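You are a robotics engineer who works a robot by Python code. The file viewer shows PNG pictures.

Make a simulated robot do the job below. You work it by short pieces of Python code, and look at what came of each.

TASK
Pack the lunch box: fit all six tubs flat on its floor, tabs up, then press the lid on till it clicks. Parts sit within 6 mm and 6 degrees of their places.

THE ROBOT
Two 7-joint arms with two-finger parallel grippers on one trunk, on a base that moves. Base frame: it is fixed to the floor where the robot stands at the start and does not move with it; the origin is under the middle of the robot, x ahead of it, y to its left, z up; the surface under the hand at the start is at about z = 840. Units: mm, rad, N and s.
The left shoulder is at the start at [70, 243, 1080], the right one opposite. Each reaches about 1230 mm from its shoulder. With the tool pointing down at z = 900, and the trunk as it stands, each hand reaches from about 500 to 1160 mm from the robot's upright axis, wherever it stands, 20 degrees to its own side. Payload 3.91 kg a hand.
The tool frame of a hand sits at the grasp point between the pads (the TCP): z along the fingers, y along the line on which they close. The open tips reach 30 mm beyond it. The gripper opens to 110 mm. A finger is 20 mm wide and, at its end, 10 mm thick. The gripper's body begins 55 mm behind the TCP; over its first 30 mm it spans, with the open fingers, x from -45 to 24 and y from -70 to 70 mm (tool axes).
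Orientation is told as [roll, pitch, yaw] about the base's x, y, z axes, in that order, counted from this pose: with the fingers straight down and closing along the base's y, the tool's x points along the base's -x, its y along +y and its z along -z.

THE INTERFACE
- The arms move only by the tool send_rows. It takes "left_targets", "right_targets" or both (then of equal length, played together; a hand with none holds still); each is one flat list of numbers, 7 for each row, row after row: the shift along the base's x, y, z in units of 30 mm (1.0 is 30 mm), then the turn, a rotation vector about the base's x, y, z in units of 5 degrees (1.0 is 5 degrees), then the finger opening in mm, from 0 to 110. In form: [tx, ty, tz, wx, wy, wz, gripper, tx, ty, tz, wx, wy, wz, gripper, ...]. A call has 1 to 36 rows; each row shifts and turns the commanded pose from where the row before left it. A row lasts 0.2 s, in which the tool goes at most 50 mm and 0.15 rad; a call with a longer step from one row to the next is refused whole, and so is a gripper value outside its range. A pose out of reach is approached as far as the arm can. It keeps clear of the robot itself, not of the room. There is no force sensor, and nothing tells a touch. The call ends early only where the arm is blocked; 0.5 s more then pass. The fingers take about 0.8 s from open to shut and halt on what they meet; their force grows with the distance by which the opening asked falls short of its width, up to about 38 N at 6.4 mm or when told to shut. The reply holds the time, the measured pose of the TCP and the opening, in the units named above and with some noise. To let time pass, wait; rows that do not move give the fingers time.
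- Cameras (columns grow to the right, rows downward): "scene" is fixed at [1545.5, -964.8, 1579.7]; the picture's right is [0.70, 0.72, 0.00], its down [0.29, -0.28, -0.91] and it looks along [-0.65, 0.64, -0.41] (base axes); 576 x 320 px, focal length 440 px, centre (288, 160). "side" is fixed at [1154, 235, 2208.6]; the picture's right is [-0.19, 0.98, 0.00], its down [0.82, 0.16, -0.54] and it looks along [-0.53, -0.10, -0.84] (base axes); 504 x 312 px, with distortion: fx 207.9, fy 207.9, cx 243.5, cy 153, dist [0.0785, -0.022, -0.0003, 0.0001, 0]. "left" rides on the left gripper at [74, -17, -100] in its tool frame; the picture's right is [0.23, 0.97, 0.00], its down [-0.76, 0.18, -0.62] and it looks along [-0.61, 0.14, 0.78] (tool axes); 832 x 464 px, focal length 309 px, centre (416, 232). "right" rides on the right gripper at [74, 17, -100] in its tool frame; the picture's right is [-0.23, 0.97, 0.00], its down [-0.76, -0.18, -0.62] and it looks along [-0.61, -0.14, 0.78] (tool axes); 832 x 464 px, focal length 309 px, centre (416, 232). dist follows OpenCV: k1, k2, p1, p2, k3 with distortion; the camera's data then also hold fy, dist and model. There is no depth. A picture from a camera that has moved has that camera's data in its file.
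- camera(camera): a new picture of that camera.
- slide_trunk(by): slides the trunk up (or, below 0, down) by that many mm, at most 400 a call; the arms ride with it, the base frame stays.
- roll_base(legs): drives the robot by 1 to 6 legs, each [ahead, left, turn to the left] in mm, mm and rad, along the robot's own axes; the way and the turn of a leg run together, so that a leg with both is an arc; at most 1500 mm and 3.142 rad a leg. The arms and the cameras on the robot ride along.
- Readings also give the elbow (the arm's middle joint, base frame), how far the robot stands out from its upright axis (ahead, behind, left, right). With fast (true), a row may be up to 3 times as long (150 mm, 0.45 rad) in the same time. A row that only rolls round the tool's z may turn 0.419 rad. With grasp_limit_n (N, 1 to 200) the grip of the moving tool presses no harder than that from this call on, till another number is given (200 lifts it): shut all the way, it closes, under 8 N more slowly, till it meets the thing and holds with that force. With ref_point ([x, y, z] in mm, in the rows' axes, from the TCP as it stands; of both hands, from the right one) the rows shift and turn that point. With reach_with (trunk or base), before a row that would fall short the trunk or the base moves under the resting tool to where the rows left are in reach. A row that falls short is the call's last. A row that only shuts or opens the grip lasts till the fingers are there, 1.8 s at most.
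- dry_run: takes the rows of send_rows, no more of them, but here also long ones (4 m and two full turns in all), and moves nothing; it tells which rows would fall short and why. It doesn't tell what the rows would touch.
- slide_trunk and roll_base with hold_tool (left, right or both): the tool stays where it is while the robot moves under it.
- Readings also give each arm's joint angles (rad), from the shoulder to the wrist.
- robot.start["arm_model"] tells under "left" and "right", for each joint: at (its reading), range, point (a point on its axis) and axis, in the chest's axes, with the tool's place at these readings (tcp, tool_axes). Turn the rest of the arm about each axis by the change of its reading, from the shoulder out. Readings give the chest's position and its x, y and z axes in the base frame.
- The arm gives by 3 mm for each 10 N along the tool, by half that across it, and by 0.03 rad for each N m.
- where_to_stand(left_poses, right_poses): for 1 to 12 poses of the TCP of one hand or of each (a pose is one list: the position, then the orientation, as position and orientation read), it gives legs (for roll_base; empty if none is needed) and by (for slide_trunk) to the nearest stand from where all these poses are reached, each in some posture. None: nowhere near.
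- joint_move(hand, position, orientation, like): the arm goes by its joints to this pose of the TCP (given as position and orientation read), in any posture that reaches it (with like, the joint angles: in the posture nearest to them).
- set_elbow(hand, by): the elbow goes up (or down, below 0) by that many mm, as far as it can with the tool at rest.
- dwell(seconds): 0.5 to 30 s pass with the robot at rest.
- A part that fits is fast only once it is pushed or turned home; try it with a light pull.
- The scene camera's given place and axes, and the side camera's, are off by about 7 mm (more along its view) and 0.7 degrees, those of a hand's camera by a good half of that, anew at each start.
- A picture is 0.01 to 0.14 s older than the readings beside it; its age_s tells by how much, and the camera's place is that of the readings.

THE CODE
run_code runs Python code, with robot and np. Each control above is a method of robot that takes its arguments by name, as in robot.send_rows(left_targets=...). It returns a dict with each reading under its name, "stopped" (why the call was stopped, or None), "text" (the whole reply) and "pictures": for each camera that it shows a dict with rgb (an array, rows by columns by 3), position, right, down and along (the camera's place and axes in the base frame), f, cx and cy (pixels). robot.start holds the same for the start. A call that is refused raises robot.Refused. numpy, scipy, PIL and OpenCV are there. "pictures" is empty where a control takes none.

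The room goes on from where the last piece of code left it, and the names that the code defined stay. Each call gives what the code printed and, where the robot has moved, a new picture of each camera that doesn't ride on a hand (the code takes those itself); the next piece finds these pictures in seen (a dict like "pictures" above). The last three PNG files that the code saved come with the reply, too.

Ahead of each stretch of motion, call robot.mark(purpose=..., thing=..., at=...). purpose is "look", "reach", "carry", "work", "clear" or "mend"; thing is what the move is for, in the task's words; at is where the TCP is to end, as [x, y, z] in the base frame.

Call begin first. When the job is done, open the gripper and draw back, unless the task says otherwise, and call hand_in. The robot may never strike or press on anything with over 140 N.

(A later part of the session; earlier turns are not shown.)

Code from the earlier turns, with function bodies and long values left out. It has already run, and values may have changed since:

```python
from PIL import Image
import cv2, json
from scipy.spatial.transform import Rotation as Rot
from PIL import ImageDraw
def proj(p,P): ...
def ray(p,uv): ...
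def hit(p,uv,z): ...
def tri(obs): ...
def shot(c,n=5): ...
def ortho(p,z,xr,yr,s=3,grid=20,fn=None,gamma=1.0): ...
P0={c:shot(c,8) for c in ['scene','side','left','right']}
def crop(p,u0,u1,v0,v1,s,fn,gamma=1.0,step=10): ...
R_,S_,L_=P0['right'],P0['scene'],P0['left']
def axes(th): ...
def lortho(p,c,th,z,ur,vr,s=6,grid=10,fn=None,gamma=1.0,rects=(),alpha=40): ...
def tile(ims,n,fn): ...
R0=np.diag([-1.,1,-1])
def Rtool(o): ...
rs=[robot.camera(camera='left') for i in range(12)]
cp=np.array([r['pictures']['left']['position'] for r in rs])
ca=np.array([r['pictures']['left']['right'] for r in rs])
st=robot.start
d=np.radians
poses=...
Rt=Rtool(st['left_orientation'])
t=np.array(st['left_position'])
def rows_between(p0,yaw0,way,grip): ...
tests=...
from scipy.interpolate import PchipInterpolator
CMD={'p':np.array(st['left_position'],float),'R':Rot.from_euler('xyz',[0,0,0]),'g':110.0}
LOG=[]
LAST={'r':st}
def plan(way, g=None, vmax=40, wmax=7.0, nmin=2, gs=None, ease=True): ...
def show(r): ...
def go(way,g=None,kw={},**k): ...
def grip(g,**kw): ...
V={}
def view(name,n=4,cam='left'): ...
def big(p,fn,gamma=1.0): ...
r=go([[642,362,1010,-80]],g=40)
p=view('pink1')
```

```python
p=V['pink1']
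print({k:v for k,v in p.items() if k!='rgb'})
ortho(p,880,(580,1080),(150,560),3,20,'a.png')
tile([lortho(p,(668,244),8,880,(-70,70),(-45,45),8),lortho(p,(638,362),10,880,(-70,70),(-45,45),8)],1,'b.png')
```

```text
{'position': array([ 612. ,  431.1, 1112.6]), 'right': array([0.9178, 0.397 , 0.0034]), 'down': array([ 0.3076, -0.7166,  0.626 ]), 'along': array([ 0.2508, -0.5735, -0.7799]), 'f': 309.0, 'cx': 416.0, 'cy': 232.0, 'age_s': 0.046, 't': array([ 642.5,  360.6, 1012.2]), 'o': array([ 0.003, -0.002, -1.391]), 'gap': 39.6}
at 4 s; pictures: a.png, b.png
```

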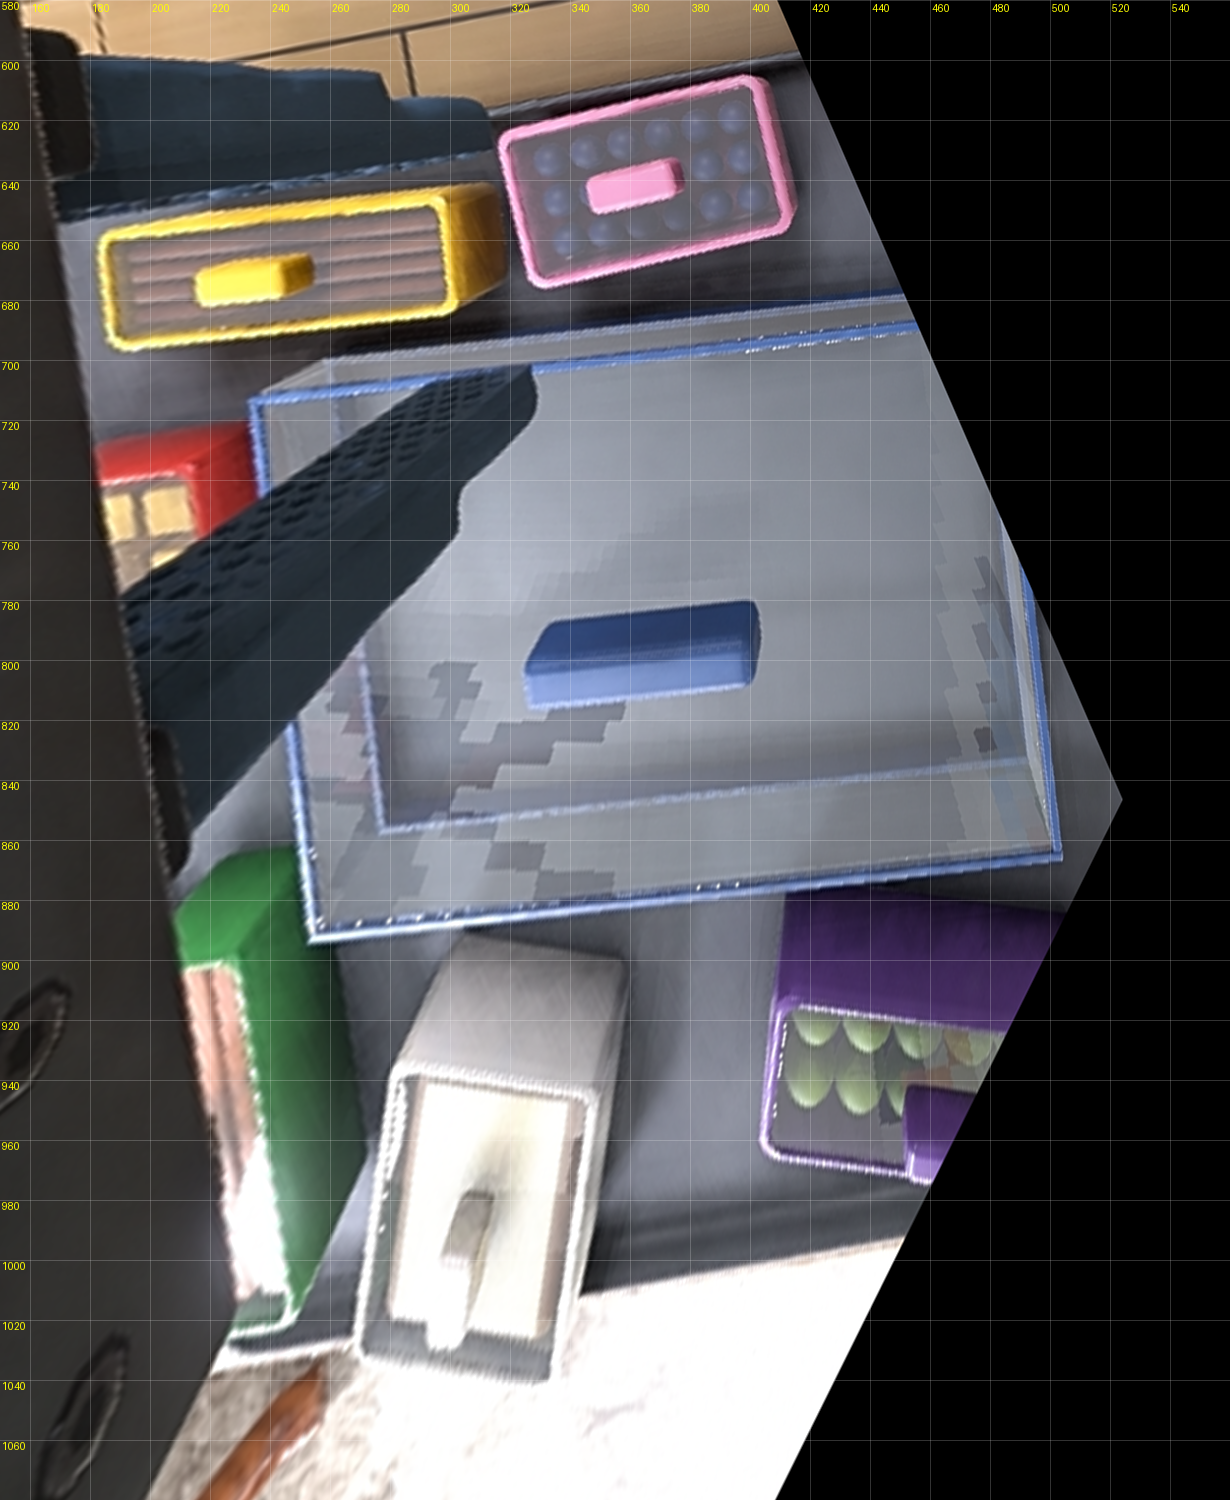

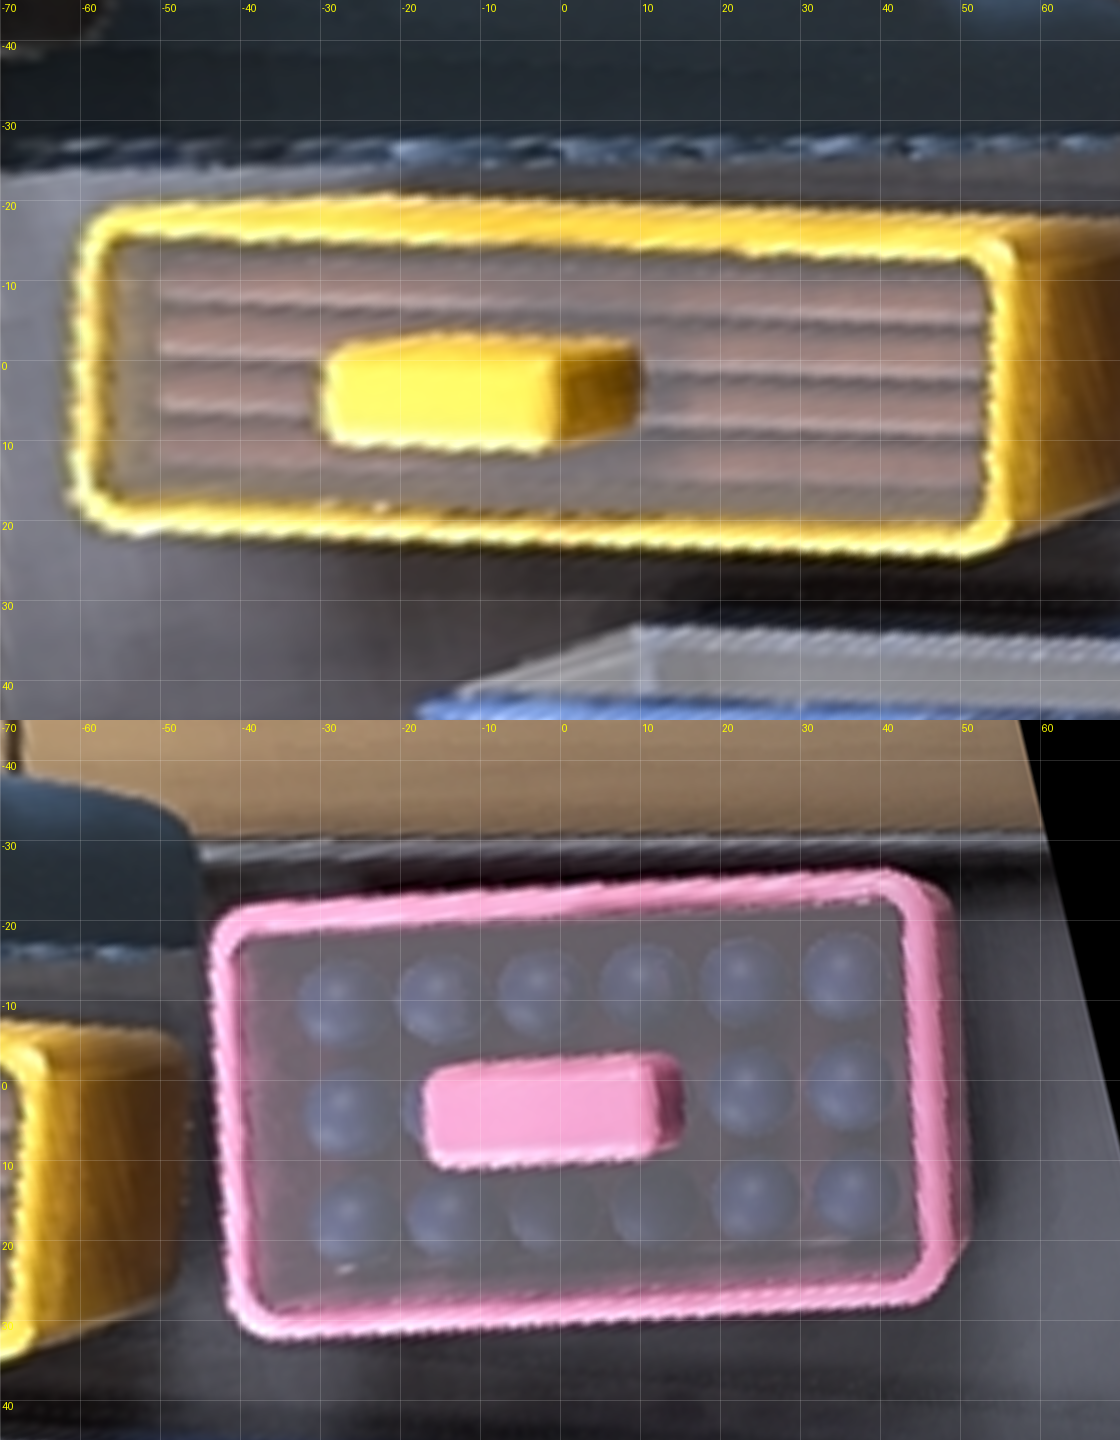

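```python
robot.mark(purpose='reach',thing='pink tub',at=[640,362,913])
r=go([[640,363,950,-77.3]],g=40)
p=view('pink2'); big(p,'a.png')
lortho(p,(640.5,363.5),12.7,880,(-70,70),(-45,45),10,10,'b.png')
crop(p,300,540,40,280,6,'c.png',0.6)
```

```text
t 4.4 pos [640.1, 361.5, 952.5] ori [ 6.000e-02 -6.000e-02 -7.741e+01] gap 39.6 stop None | cmd [640. 363. 950.] [  0.    0.  -77.3] | q [1.492, 1.19, -1.323, 2.115, 1.628, -1.73, -0.426] elb [303.2, 731.8, 1065.3] chest [9.2, 2.2, 1073.5]
pink2 mount [  74.42  -16.55 -100.19] [-0.6075  0.1427  0.7814]
at 4 s; pictures: scene, side, a.png, b.png, c.png
```

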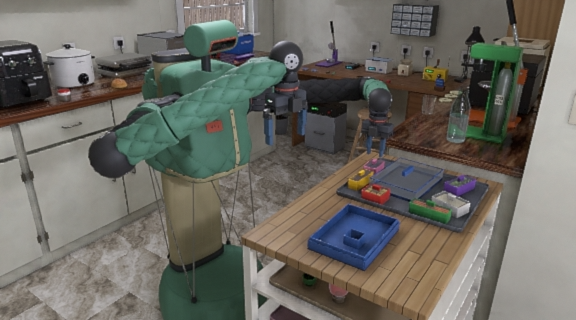

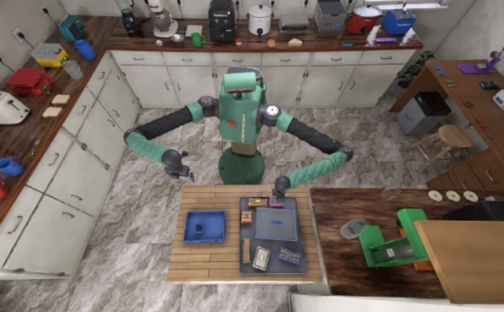

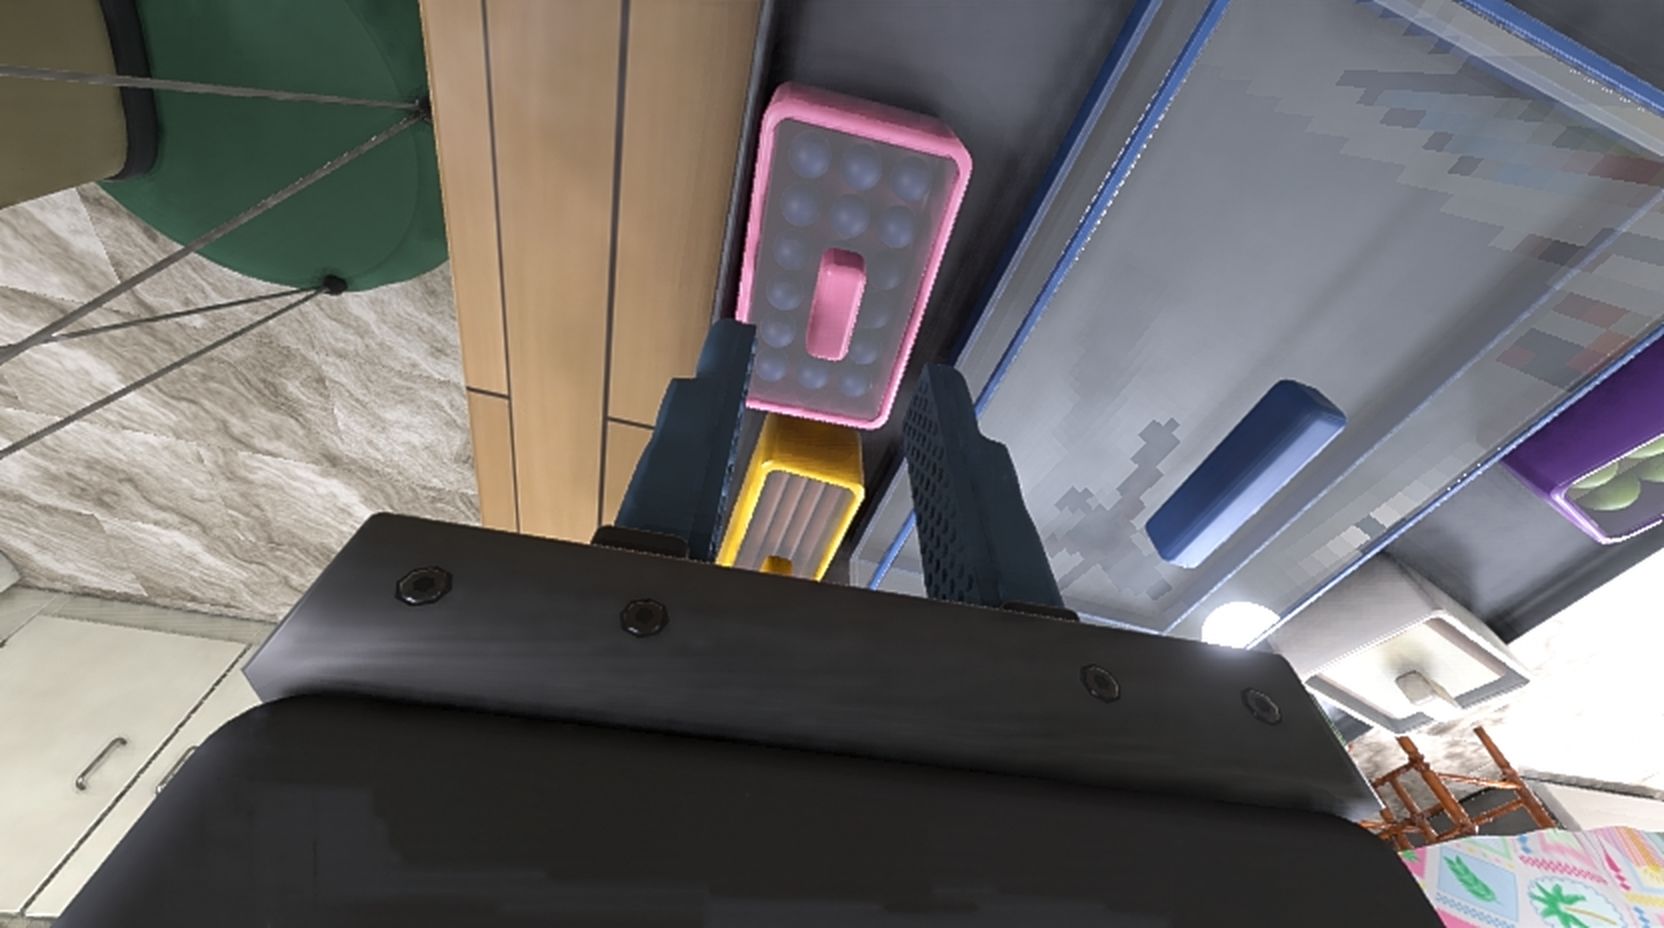

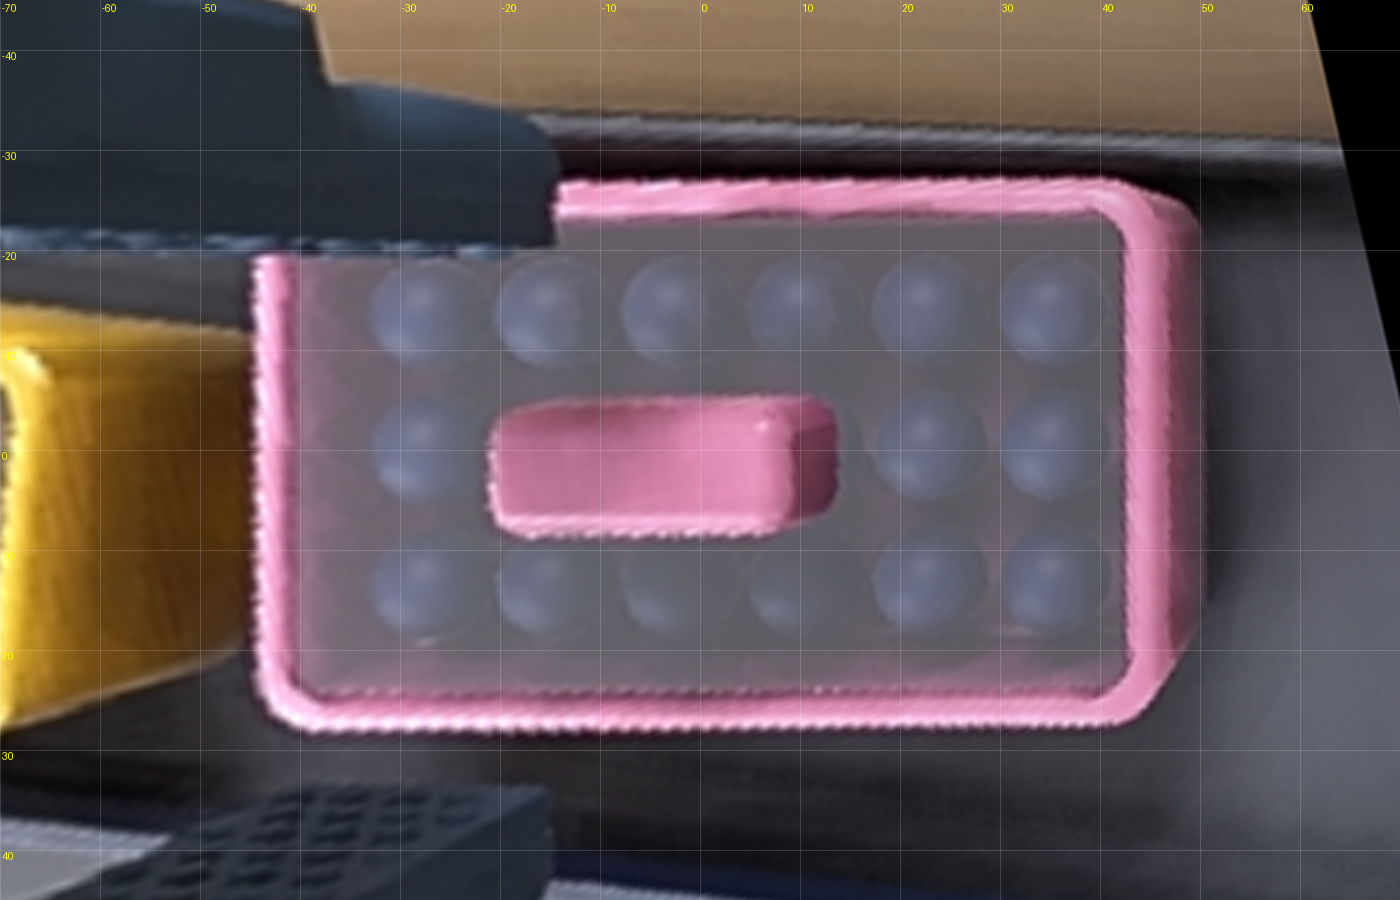

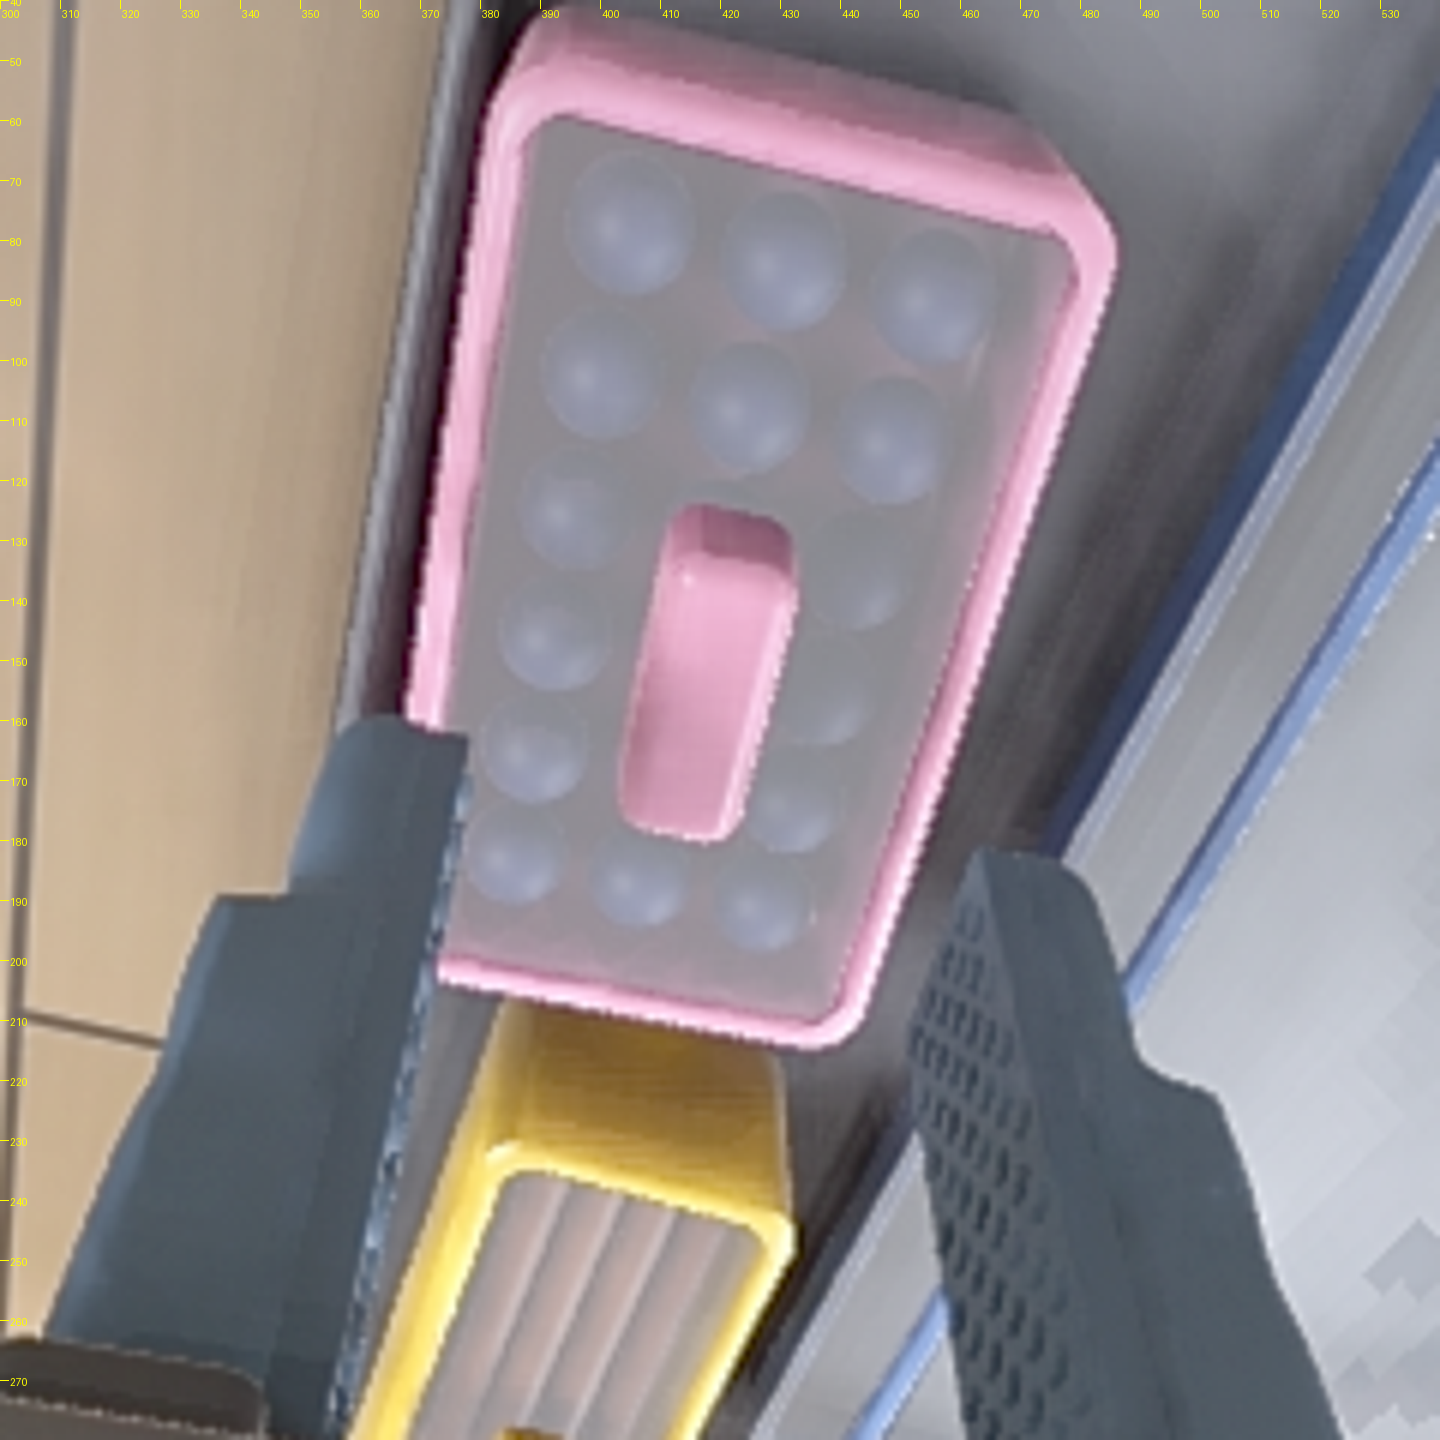

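```python
from scipy.optimize import least_squares
from scipy.ndimage import map_coordinates, gaussian_filter
PR={};SG={};MU={}
def par(n,v,s,mu=None): PR[n]=float(v);SG[n]=s;MU[n]=float(v if mu is None else mu)
for h in 'LR':
    for a in 'xyz': par(h+'p'+a,0,2.5); par(h+'r'+a,0,0.3)
TUBS={'pink':(640.5,364.3,102.9,91,54.5),'yellow':(671.2,242.2,96.2,117.5,40),'red':(777.5,189,8.3,75,70),'green':(963,224,10,126,42),'white':(989.5,312.5,-8,101,70),'purple':(946.5,469,82,118,54)}
for k,(x,y,a,L,W) in TUBS.items():
    par(k+'.x',x,30);par(k+'.y',y,30);par(k+'.a',a,10);par(k+'.L',L,10);par(k+'.W',W,10)
par('zt',880,10);par('wn',3.4,1);par('wf',3.4,1);par('tl',26,3);par('tw',12,3);par('th',14,3);par('H',35,5)
V['r0']=dict(P0['right'],t=np.array(st['right_position']),o=np.array(st['right_orientation']),gap=110,hand='R')
def addview(n):
    for a in 'xyz': par(n+'.p'+a,0,0.5); par(n+'.r'+a,0,0.06)
for n in V: addview(n)
def cam(n,P=PR):
    p=V[n];h=p.get('hand','L');Rt=Rtool(p['o'])
    dR=Rot.from_rotvec(np.radians(Rt@np.array([P[h+'r'+a] for a in 'xyz'])+np.array([P[n+'.r'+a] for a in 'xyz']))).as_matrix()
    M=np.array([p['right'],p['down'],p['along']]).T
    u,_,vt=np.linalg.svd(M);M=dR@u@vt
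    q=dict(p);q['position']=p['position']+Rt@np.array([P[h+'p'+a] for a in 'xyz'])+np.array([P[n+'.p'+a] for a in 'xyz'])
    q['right'],q['down'],q['along']=M.T
    return q
def gmask(p):
    m=np.zeros((464,832),np.uint8);h=p.get('hand','L')
    poly=np.array([(0,330),(115,325),(186,253),(648,325),(700,400),(740,464),(0,464)],float)
    sg=1
    if h=='R': poly[:,0]=832-poly[:,0];poly[:,1]-=10;sg=-1
    cv2.fillPoly(m,[poly.astype(np.int32)],1)
    Rt=Rtool(p['o']);g=p['gap']/2
    for s in (-1,1):
        for pts in ([[x,s*y,z] for x in(-11,11) for y in(g-1,g+11) for z in(29,-30)],[[x,s*y,z] for x in(-11,11) for y in(g-1,g+19) for z in(6,-50)],[[x,s*y,z] for x in(-14,14) for y in(g-1,g+23) for z in(-28,-55)]):
            uv=proj(p,p['t']+np.array(pts)@Rt.T); cv2.fillConvexPoly(m,cv2.convexHull(uv.astype(np.int32)),1)
    return cv2.dilate(m,np.ones((7,7),np.uint8))
def frame(P,k):
    a=np.radians(P[k+'.a']);return np.array([P[k+'.x'],P[k+'.y'],0]),np.array([np.cos(a),np.sin(a),0]),np.array([-np.sin(a),np.cos(a),0])
Z=np.array([0,0,1.])
def sides(e1,e2,L,W): return [(e1,e2,L/2,W/2),(-e1,e2,L/2,W/2),(e2,e1,W/2,L/2),(-e2,e1,W/2,L/2)]
def rounded(c,n,t,d,half,r,C,up):
    ax=c+n*(d-r)-up*r; w=ax-C; w=w-t*(w@t); m=np.cross(t,w); m/=np.linalg.norm(m)
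    if m@(n+up)<0: m=-m
    return ax+r*m-t*half,ax+r*m+t*half
def tub_edges(P,k,C,pose=None):
    base=k.split('@')[0]
    if pose is None:
        c,e1,e2=frame(P,k); up=Z; c=c+Z*(P[k+'.z'] if k+'.z' in P else P['zt'])
    else: c,e1,e2,up=pose
    E={}
    for i,(n,t,d,half) in enumerate(sides(e1,e2,P[base+'.L'],P[base+'.W'])):
        vis=(C-c-n*d)@n
        w=P['wn'] if vis>0 else P['wf']
        E['in%d'%i]=(c+n*(d-w)-t*(half-8),c+n*(d-w)+t*(half-8),vis>0 or True)
        E['out%d'%i]=rounded(c,n,t,d,half-7,1.2,C,up)+(vis<0,)
        cb=c-up*P['H']
        E['bot%d'%i]=(cb+n*d-t*(half-8),cb+n*d+t*(half-8),vis>25)
    for i,(n,t,d,half) in enumerate(sides(e1,e2,P['tl'],P['tw'])):
        vis=(C-c-n*d)@n
        E['tab%d'%i]=rounded(c+up*P['th'],n,t,d,half-3,2.0,C,up)+(vis<0,)
        E['tbb%d'%i]=(c+n*d-t*(half-3),c+n*d+t*(half-3),vis>10)
    return E
def occl(C,X,boxes):
    o=np.zeros(len(X),bool)
    for (c,e1,e2,h) in boxes:
        M=np.array([e1,e2,np.cross(e1,e2)]);a=M@(C-c);d=(X-C)@M.T
        d=np.where(abs(d)<1e-9,1e-9,d)
        t1=(-h-a)/d;t2=(h-a)/d
        tn=np.minimum(t1,t2).max(1);tf=np.maximum(t1,t2).min(1)
        o|=(tn<tf)&(tn<0.985)&(tf>0)
    return o
def tub_boxes(P,k,pose=None):
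    base=k.split('@')[0]
    if pose is None:
        c,e1,e2=frame(P,k); up=Z; c=c+Z*(P[k+'.z'] if k+'.z' in P else P['zt'])
    else: c,e1,e2,up=pose
    return [(c-up*P['H']/2,e1,e2,np.array([P[base+'.L']/2+1.5,P[base+'.W']/2+1.5,P['H']/2])),(c+up*P['th']/2,e1,e2,np.array([P['tl']/2+1.5,P['tw']/2+1.5,P['th']/2+1]))]
def feat(p):
    if 'lab' not in p:
        lab=cv2.cvtColor(p['rgb'].astype(np.float32)/255,cv2.COLOR_RGB2Lab); p['lab']=lab*np.array([0.6,1,1],np.float32); p['mask']=gmask(p)
    return p['lab'],p['mask']
def measure(n,q,A,B,boxes,rng=2.5,minlen=6,thr=2.0):
    lab,mask=feat(V[n]); 
    if min((A-q['position'])@q['along'],(B-q['position'])@q['along'])<20: return []
    a,b=proj(q,A),proj(q,B);Lp=np.linalg.norm(b-a)
    N=int(min(Lp,900))
    if N<minlen: return []
    X=A+np.linspace(0,1,N)[:,None]*(B-A);uv=proj(q,X);t=(b-a)/Lp;nr=np.array([-t[1],t[0]])
    ok=(uv[:,0]>4)&(uv[:,0]<828)&(uv[:,1]>4)&(uv[:,1]<460)
    ok[ok]&=mask[uv[ok,1].astype(int),uv[ok,0].astype(int)]==0
    ok&=~occl(q['position'],X,boxes)
    idx=np.nonzero(ok)[0]
    if len(idx)<minlen: return []
    s=np.arange(-rng-1,rng+1.01,0.25);out=[]
    for run in np.split(idx,np.nonzero(np.diff(idx)>1)[0]+1):
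        if len(run)<minlen: continue
        for ch in np.array_split(run,max(1,len(run)//18)):
            G=uv[ch][:,None,:]+s[None,:,None]*nr
            pr=np.stack([map_coordinates(lab[...,c],[G[...,1]-.5,G[...,0]-.5],order=1).mean(0) for c in range(3)],-1)
            g=np.linalg.norm(pr[4:]-pr[:-4],axis=1); g=gaussian_filter(g,1.0); ss=s[2:-2]
            j=np.argmax(g*np.exp(-0.5*(ss/(rng*1.2))**2))
            while 0<j<len(g)-1 and max(g[j-1],g[j+1])>g[j]: j+=1 if g[j+1]>g[j-1] else -1
            if j==0 or j==len(g)-1 or g[j]<thr: continue
            dd=0.5*(g[j-1]-g[j+1])/(g[j-1]-2*g[j]+g[j+1]-1e-9)
            out.append(uv[ch].mean(0)+nr*(ss[j]+dd*0.25))
    return out
SCN={n:list(TUBS) for n in V}   # objects present in each view
USE={n:list(TUBS) for n in V}
USE['pink2']=['pink','yellow','purple']; USE['pink1']=['pink','yellow','purple','white','red']; USE['s0']=['red','white','purple','green']; USE['r0']=['red','green','white']
EDG={};BOXF={}
def edges(P,k,q): return EDG[k](P,k,q) if k in EDG else tub_edges(P,k,q['position'])
def boxes(P,k,q): return BOXF[k](P,k,q) if k in BOXF else tub_boxes(P,k)
OBS={};PTS=[]
def collect(n,rng=2.5,skip=('bot',),objs=None):
    q=cam(n);OBS[n]=[]
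    for k in (objs or USE[n]):
        others=[b for j in SCN[n] if j!=k for b in boxes(PR,j,q)]
        for e,(A,B,on) in edges(PR,k,q).items():
            if not on or e.startswith(skip): continue
            bx=others+(boxes(PR,k,q)[1:] if (k.split('@')[0] in TUBS and e[0]!='t') else [])
            pts=measure(n,q,A,B,bx,rng)
            if pts: OBS[n].append((k,e,np.array(pts)))
def resid(P,views,detail=False):
    r=[];det=[]
    for n in views:
        q=cam(n,P);EE={}
        for k,e,pts in OBS.get(n,[]):
            if k not in EE: EE[k]=edges(P,k,q)
            A,B,_=EE[k][e]; nn=np.cross(A-q['position'],B-q['position']); l=np.array([nn@q['right'],nn@q['down'],nn@q['along']])
            d=(l[0]*(pts[:,0]-q['cx'])+l[1]*(pts[:,1]-q['cy'])+l[2]*q['f'])/np.hypot(l[0],l[1])
            r.append(d/0.4);det.append((n,k,e,d.round(1).tolist()))
        for (m,f,uv,s) in PTS:
            if m==n:
                d=proj(q,f(P))-uv; r.append(d/s); det.append((n,'pt',uv,d.round(1).tolist()))
    return det if detail else np.concatenate(r)
def solve(views,free,quiet=False):
    free=list(dict.fromkeys(free))
    def f(x):
        P=dict(PR);P.update(zip(free,x))
        r=resid(P,views); r=np.sign(r)*np.sqrt(2*1.5**2*np.log1p(r*r/(2*1.5**2)))
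        return np.r_[r,[(P[k]-MU[k])/SG[k] for k in free]]
    s=least_squares(f,[PR[k] for k in free],x_scale=[min(SG[k],1) for k in free],diff_step=None,max_nfev=15)
    PR.update(zip(free,s.x)); sd=np.sqrt(np.diag(np.linalg.inv(s.jac.T@s.jac)))
    r=resid(PR,views)*0.4
    if not quiet:
        print('n',len(r),'med|r|',np.median(abs(r)).round(2),'rms',r.std().round(2))
        print(' '.join('%s=%.2f(%.2f)'%(k,PR[k],e) for k,e in zip(free,sd) if not(k.split('.')[0] in V)))
def overlay(n,box,s,fn=None,gamma=0.8):
    u0,u1,v0,v1=box;q=cam(n);I=crop(V[n],u0,u1,v0,v1,s,None,gamma,20);D=ImageDraw.Draw(I)
    for k in USE[n]:
        for e,(A,B,on) in edges(PR,k,q).items():
            if on and min((A-q['position'])@q['along'],(B-q['position'])@q['along'])>20:
                a,b=(proj(q,A)-[u0,v0])*s,(proj(q,B)-[u0,v0])*s; D.line([tuple(a),tuple(b)],fill=(0,255,255))
    for k,e,pts in OBS.get(n,[]):
        for a in (pts-[u0,v0])*s: D.ellipse([a[0]-2,a[1]-2,a[0]+2,a[1]+2],fill=(255,0,0))
    if fn: I.save(fn)
    return I
def vp(n): return [n+'.'+b+a for b in 'pr' for a in 'xyz']
# finger corners in the start picture
def fing(n,X):
    def f(P):
        p=V[n];Rt=Rtool(p['o']); t=p['position']-Rt@np.array([74,-17,-100.])+np.array([P[n+'.p'+a] for a in 'xyz'])
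        return t+Rt@np.array([X[0]*P['fw'],X[1],P['fz']])
    return f
par('fw',9.5,0.7);par('fz',30,0.3)
for X,uv in [([1,-55],(301.3,146.5)),([-1,-55],(300.8,184)),([1,55],(529,195.7)),([-1,55],(513,225))]: PTS.append(('s0',fing('s0',X),np.array(uv),1.0))
for X,uv in [([1,-20],(378,162.6)),([1,20],(462.6,181.5)),([-1,20],(451,213))]: PTS.append(('pink2',fing('pink2',X),np.array(uv),1.0))
mount=lambda h:[h+b+a for b in 'pr' for a in 'xyz']
shape=['zt','wn','wf','tl','tw','th']
allv=list(V)
for rng in (4,2.5,2):
    for n in allv: collect(n,rng)
    solve(allv,mount('L')+mount('R')+shape+['fw','fz']+[k+'.'+a for k in TUBS for a in 'xyaLW']+sum([vp(n) for n in allv],[]),quiet=rng>2)
for n in allv: print(n,[round(PR[k],2) for k in vp(n)])
print([d for d in resid(PR,allv,True) if d[1]=='pt'])
overlay('pink1',(340,832,10,330),3,'a.png');overlay('s0',(100,500,0,290),4,'b.png');overlay('pink2',(340,520,30,300),5,'c.png')
```

```text
n 238 med|r| 0.2 rms 0.57
Lpx=1.52(0.43) Lpy=-1.47(0.39) Lpz=-0.91(0.60) Lrx=0.08(0.09) Lry=0.03(0.10) Lrz=-0.50(0.16) Rpx=2.23(1.62) Rpy=0.79(2.10) Rpz=-1.48(2.01) Rrx=0.10(0.18) Rry=-0.07(0.17) Rrz=0.24(0.16) zt=881.88(1.17) wn=2.41(0.30) wf=3.22(0.07) tl=27.05(0.33) tw=11.61(0.27) th=14.70(0.44) fw=9.57(0.22) fz=30.04(0.30) pink.x=639.65(0.41) pink.y=365.97(0.53) pink.a=103.79(0.20) pink.L=89.33(0.56) pink.W=54.70(0.28) yellow.x=671.46(0.62) yellow.y=243.09(1.04) yellow.a=96.97(0.29) yellow.L=119.85(0.98) yellow.W=39.29(0.42) red.x=776.94(0.97) red.y=188.17(1.00) red.a=9.32(0.32) red.L=76.35(0.52) red.W=69.38(0.46) green.x=963.64(1.64) green.y=224.61(1.07) green.a=9.53(0.48) green.L=127.64(1.29) green.W=43.96(0.63) white.x=987.05(1.58) white.y=312.90(0.93) white.a=-7.58(0.38) white.L=100.27(0.69) white.W=69.87(0.51) purple.x=944.09(1.23) purple.y=470.13(0.96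) purple.a=82.26(0.36) purple.L=118.93(0.99) purple.W=55.39(0.46)
s0 [np.float64(-0.29), np.float64(-0.46), np.float64(-0.08), np.float64(-0.02), np.float64(0.02), np.float64(-0.05)]
pink1 [np.float64(0.12), np.float64(0.13), np.float64(0.36), np.float64(-0.02), np.float64(-0.04), np.float64(0.05)]
pink2 [np.float64(0.26), np.float64(0.3), np.float64(-0.35), np.float64(-0.0), np.float64(0.02), np.float64(0.02)]
r0 [np.float64(-0.09), np.float64(0.03), np.float64(0.06), np.float64(-0.0), np.float64(-0.0), np.float64(-0.01)]
[('s0', 'pt', array([301.3, 146.5]), [0.2, 0.1]), ('s0', 'pt', array([300.8, 184. ]), [0.2, -0.5]), ('s0', 'pt', array([529. , 195.7]), [0.2, 0.8]), ('s0', 'pt', array([513, 225]), [-0.2, 1.3]), ('pink2', 'pt', array([378. , 162.6]), [1.0, 0.3]), ('pink2', 'pt', array([462.6, 181.5]), [-1.0, -0.5]), ('pink2', 'pt', array([451, 213]), [-1.4, -0.1])]
at 4 s; pictures: a.png, b.png, c.png
```

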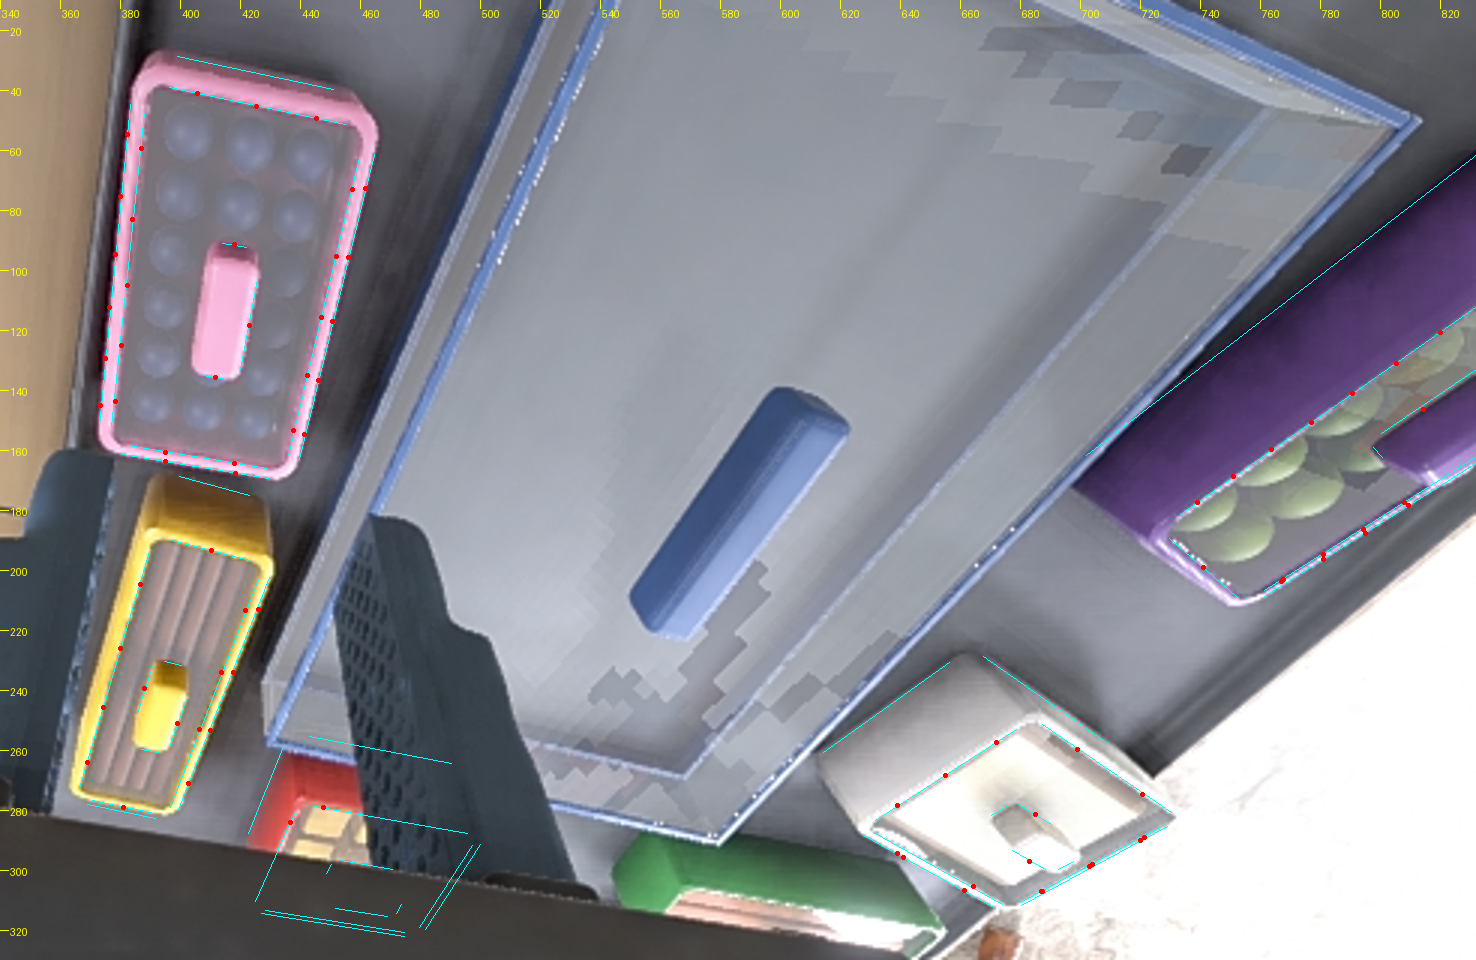

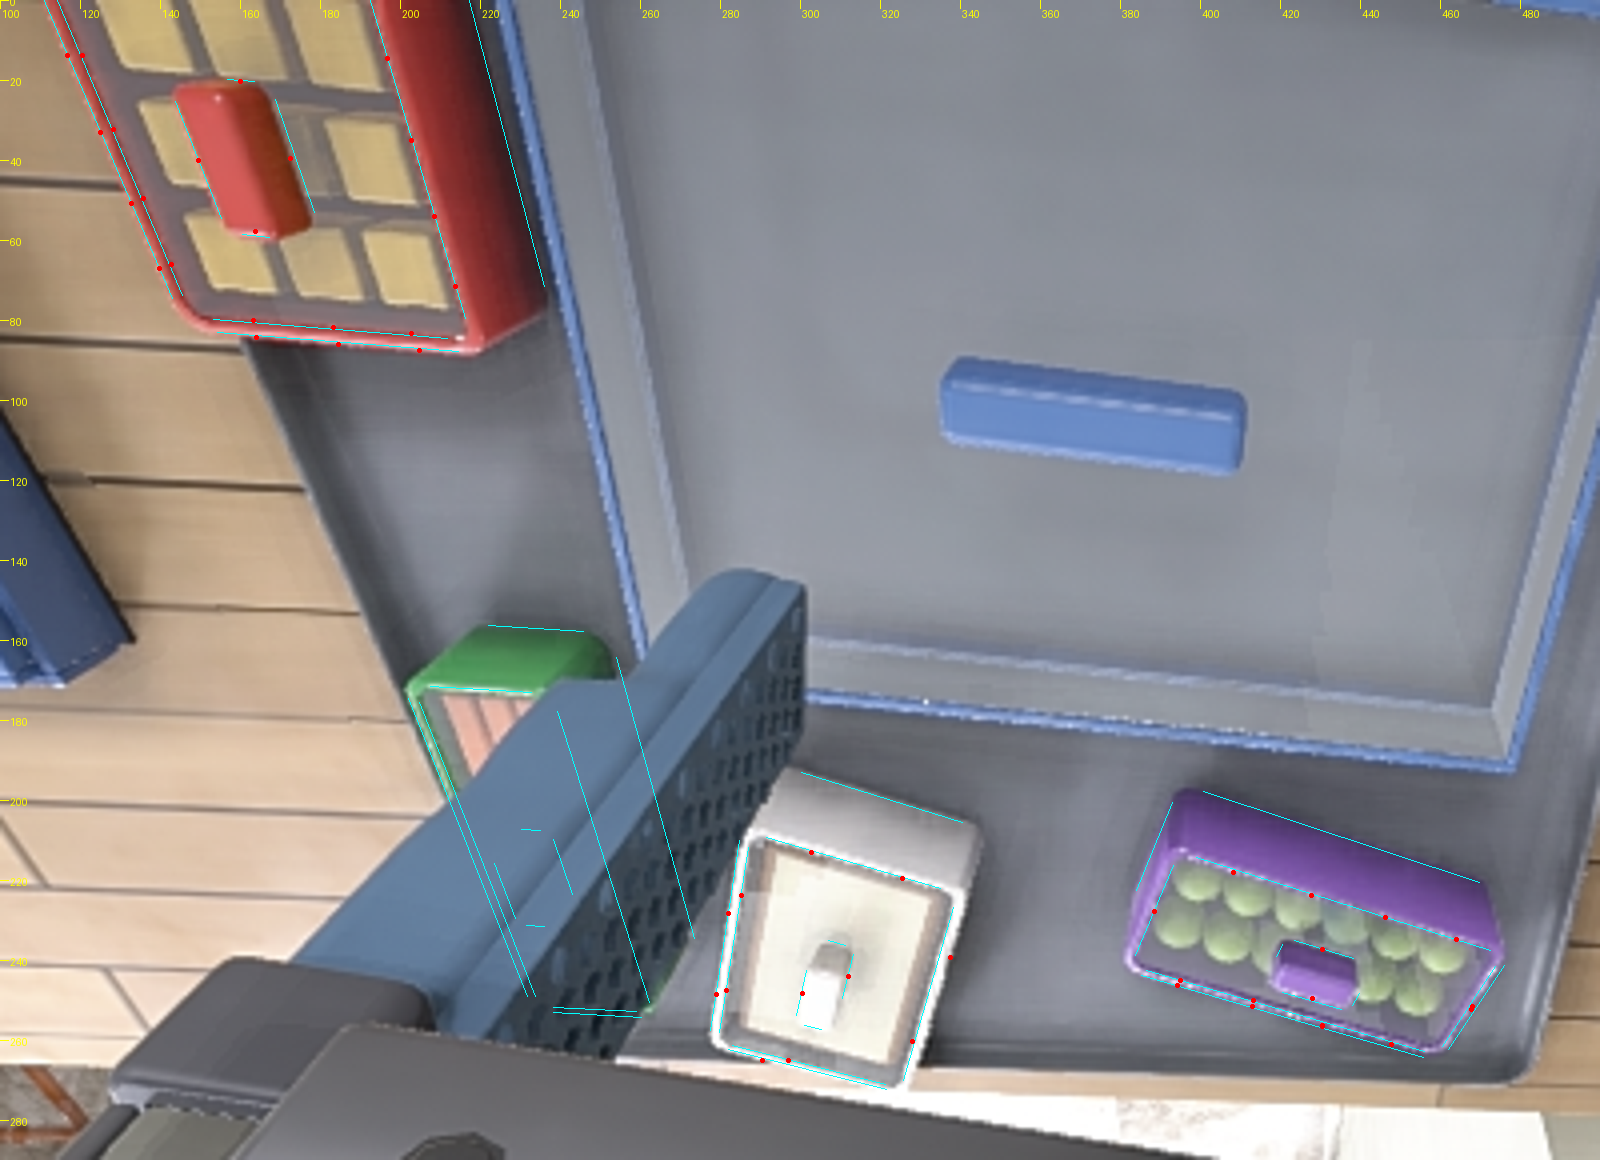

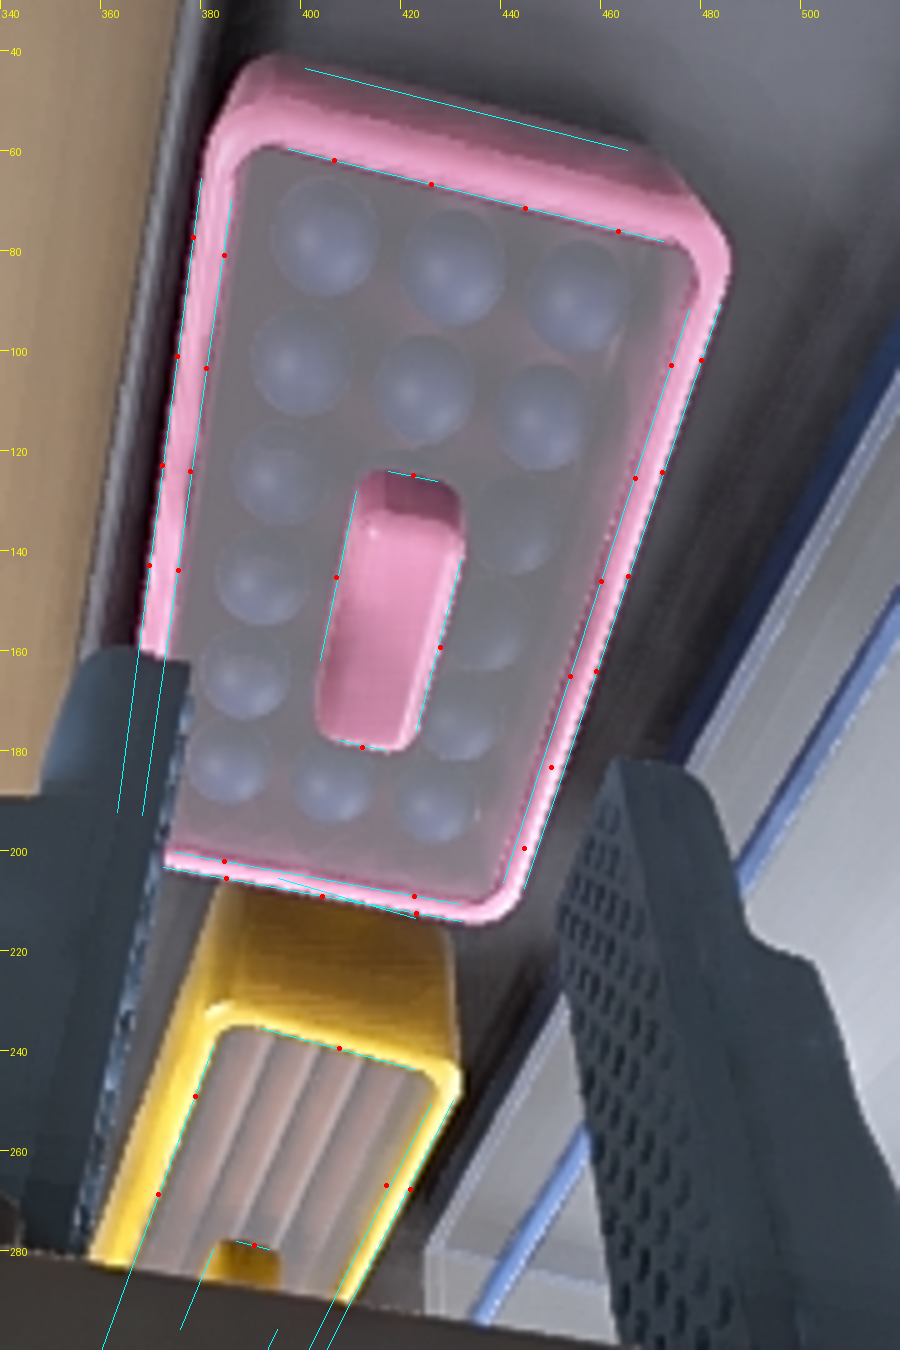

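```python
def tcp_of(n,P=None):
    # TCP pose implied by the camera data of view n (with the fitted per-view correction if P)
    p=V[n];M=np.array([p['right'],p['down'],p['along']]).T
    Rt=M@MC.T; u,_,vt=np.linalg.svd(Rt);Rt=u@vt
    t=p['position']-Rt@np.array([74,-17,-100.])
    if P is not None:
        t=t+np.array([P[n+'.p'+a] for a in 'xyz']); Rt=Rot.from_rotvec(np.radians([P[n+'.r'+a] for a in 'xyz'])).as_matrix()@Rt
    return t,Rt
def eul(Rt): return Rot.from_matrix(Rt@R0).as_euler('xyz',degrees=True)
al=np.array([-74,17,95.2]);al/=np.linalg.norm(al); rt=np.array([17,74,0.]);rt/=np.linalg.norm(rt)
MC=np.array([rt,np.cross(al,rt),al]).T; print(MC.T.round(4))
for n in ['s0','pink1','pink2']: t_,R_t=tcp_of(n); print(n,t_.round(1),eul(R_t).round(2),V[n]['t'],np.degrees(V[n]['o']).round(2))
r=go([[639.3,367,912.3,-76.2]],g=34,vmax=20)
p=view('pink3')
r=grip(0)
p=view('pink4')
for n in ['pink3','pink4']: t_,R_t=tcp_of(n); print(n,t_.round(1),eul(R_t).round(2),V[n]['t'],np.degrees(V[n]['o']).round(2))
tile([crop(V[n],330,520,50,300,4,None,0.7) for n in ['pink3','pink4']],2,'a.png')
```

```text
[[ 0.2239  0.9746  0.    ]
 [-0.762   0.175  -0.6235]
 [-0.6077  0.1396  0.7818]]
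s0 [ 767.1  410.3 1096.3] [-0.    0.14  0.24] [ 765.6  409.8 1095.3] [0.   0.06 0.06]
pink1 [ 642.6  361.3 1012.8] [  0.23  -0.13 -79.55] [ 642.5  360.6 1012.2] [  0.17  -0.11 -79.7 ]
pink2 [640.8 362.1 952.7] [  0.15  -0.08 -77.23] [640.1 361.5 952.5] [ 6.000e-02 -6.000e-02 -7.741e+01]
t 5.0 pos [639.3, 366.7, 914.1] ori [-1.100e-01 -6.000e-02 -7.649e+01] gap 33.7 stop None | cmd [639.3 367.  912.3] [  0.    0.  -76.2] | q [1.443, 1.203, -1.354, 2.119, 1.576, -1.672, -0.422] elb [296.3, 735.0, 1055.6] chest [9.7, 1.6, 1077.2]
pink3 mount [  73.21  -16.83 -100.14] [-0.6073  0.1437  0.7813]
t 5.8 pos [639.2, 366.3, 914.4] ori [ 1.100e-01 -6.000e-02 -7.649e+01] gap 10.9 stop None | cmd [639.3 367.  912.3] [  0.    0.  -76.2] | q [1.443, 1.204, -1.354, 2.121, 1.574, -1.67, -0.421] elb [296.3, 735.0, 1055.6] chest [9.4, 1.2, 1077.2]
pink4 mount [  73.17  -16.24 -100.51] [-0.6084  0.1438  0.7805]
pink3 [640.1 366.1 914.3] [-6.000e-02 -8.000e-02 -7.617e+01] [639.3 366.7 914.1] [-1.100e-01 -6.000e-02 -7.649e+01]
pink4 [640.7 365.7 915.1] [  0.16  -0.17 -76.15] [639.2 366.3 914.4] [ 1.100e-01 -6.000e-02 -7.649e+01]
at 6 s; pictures: scene, side, a.png
```

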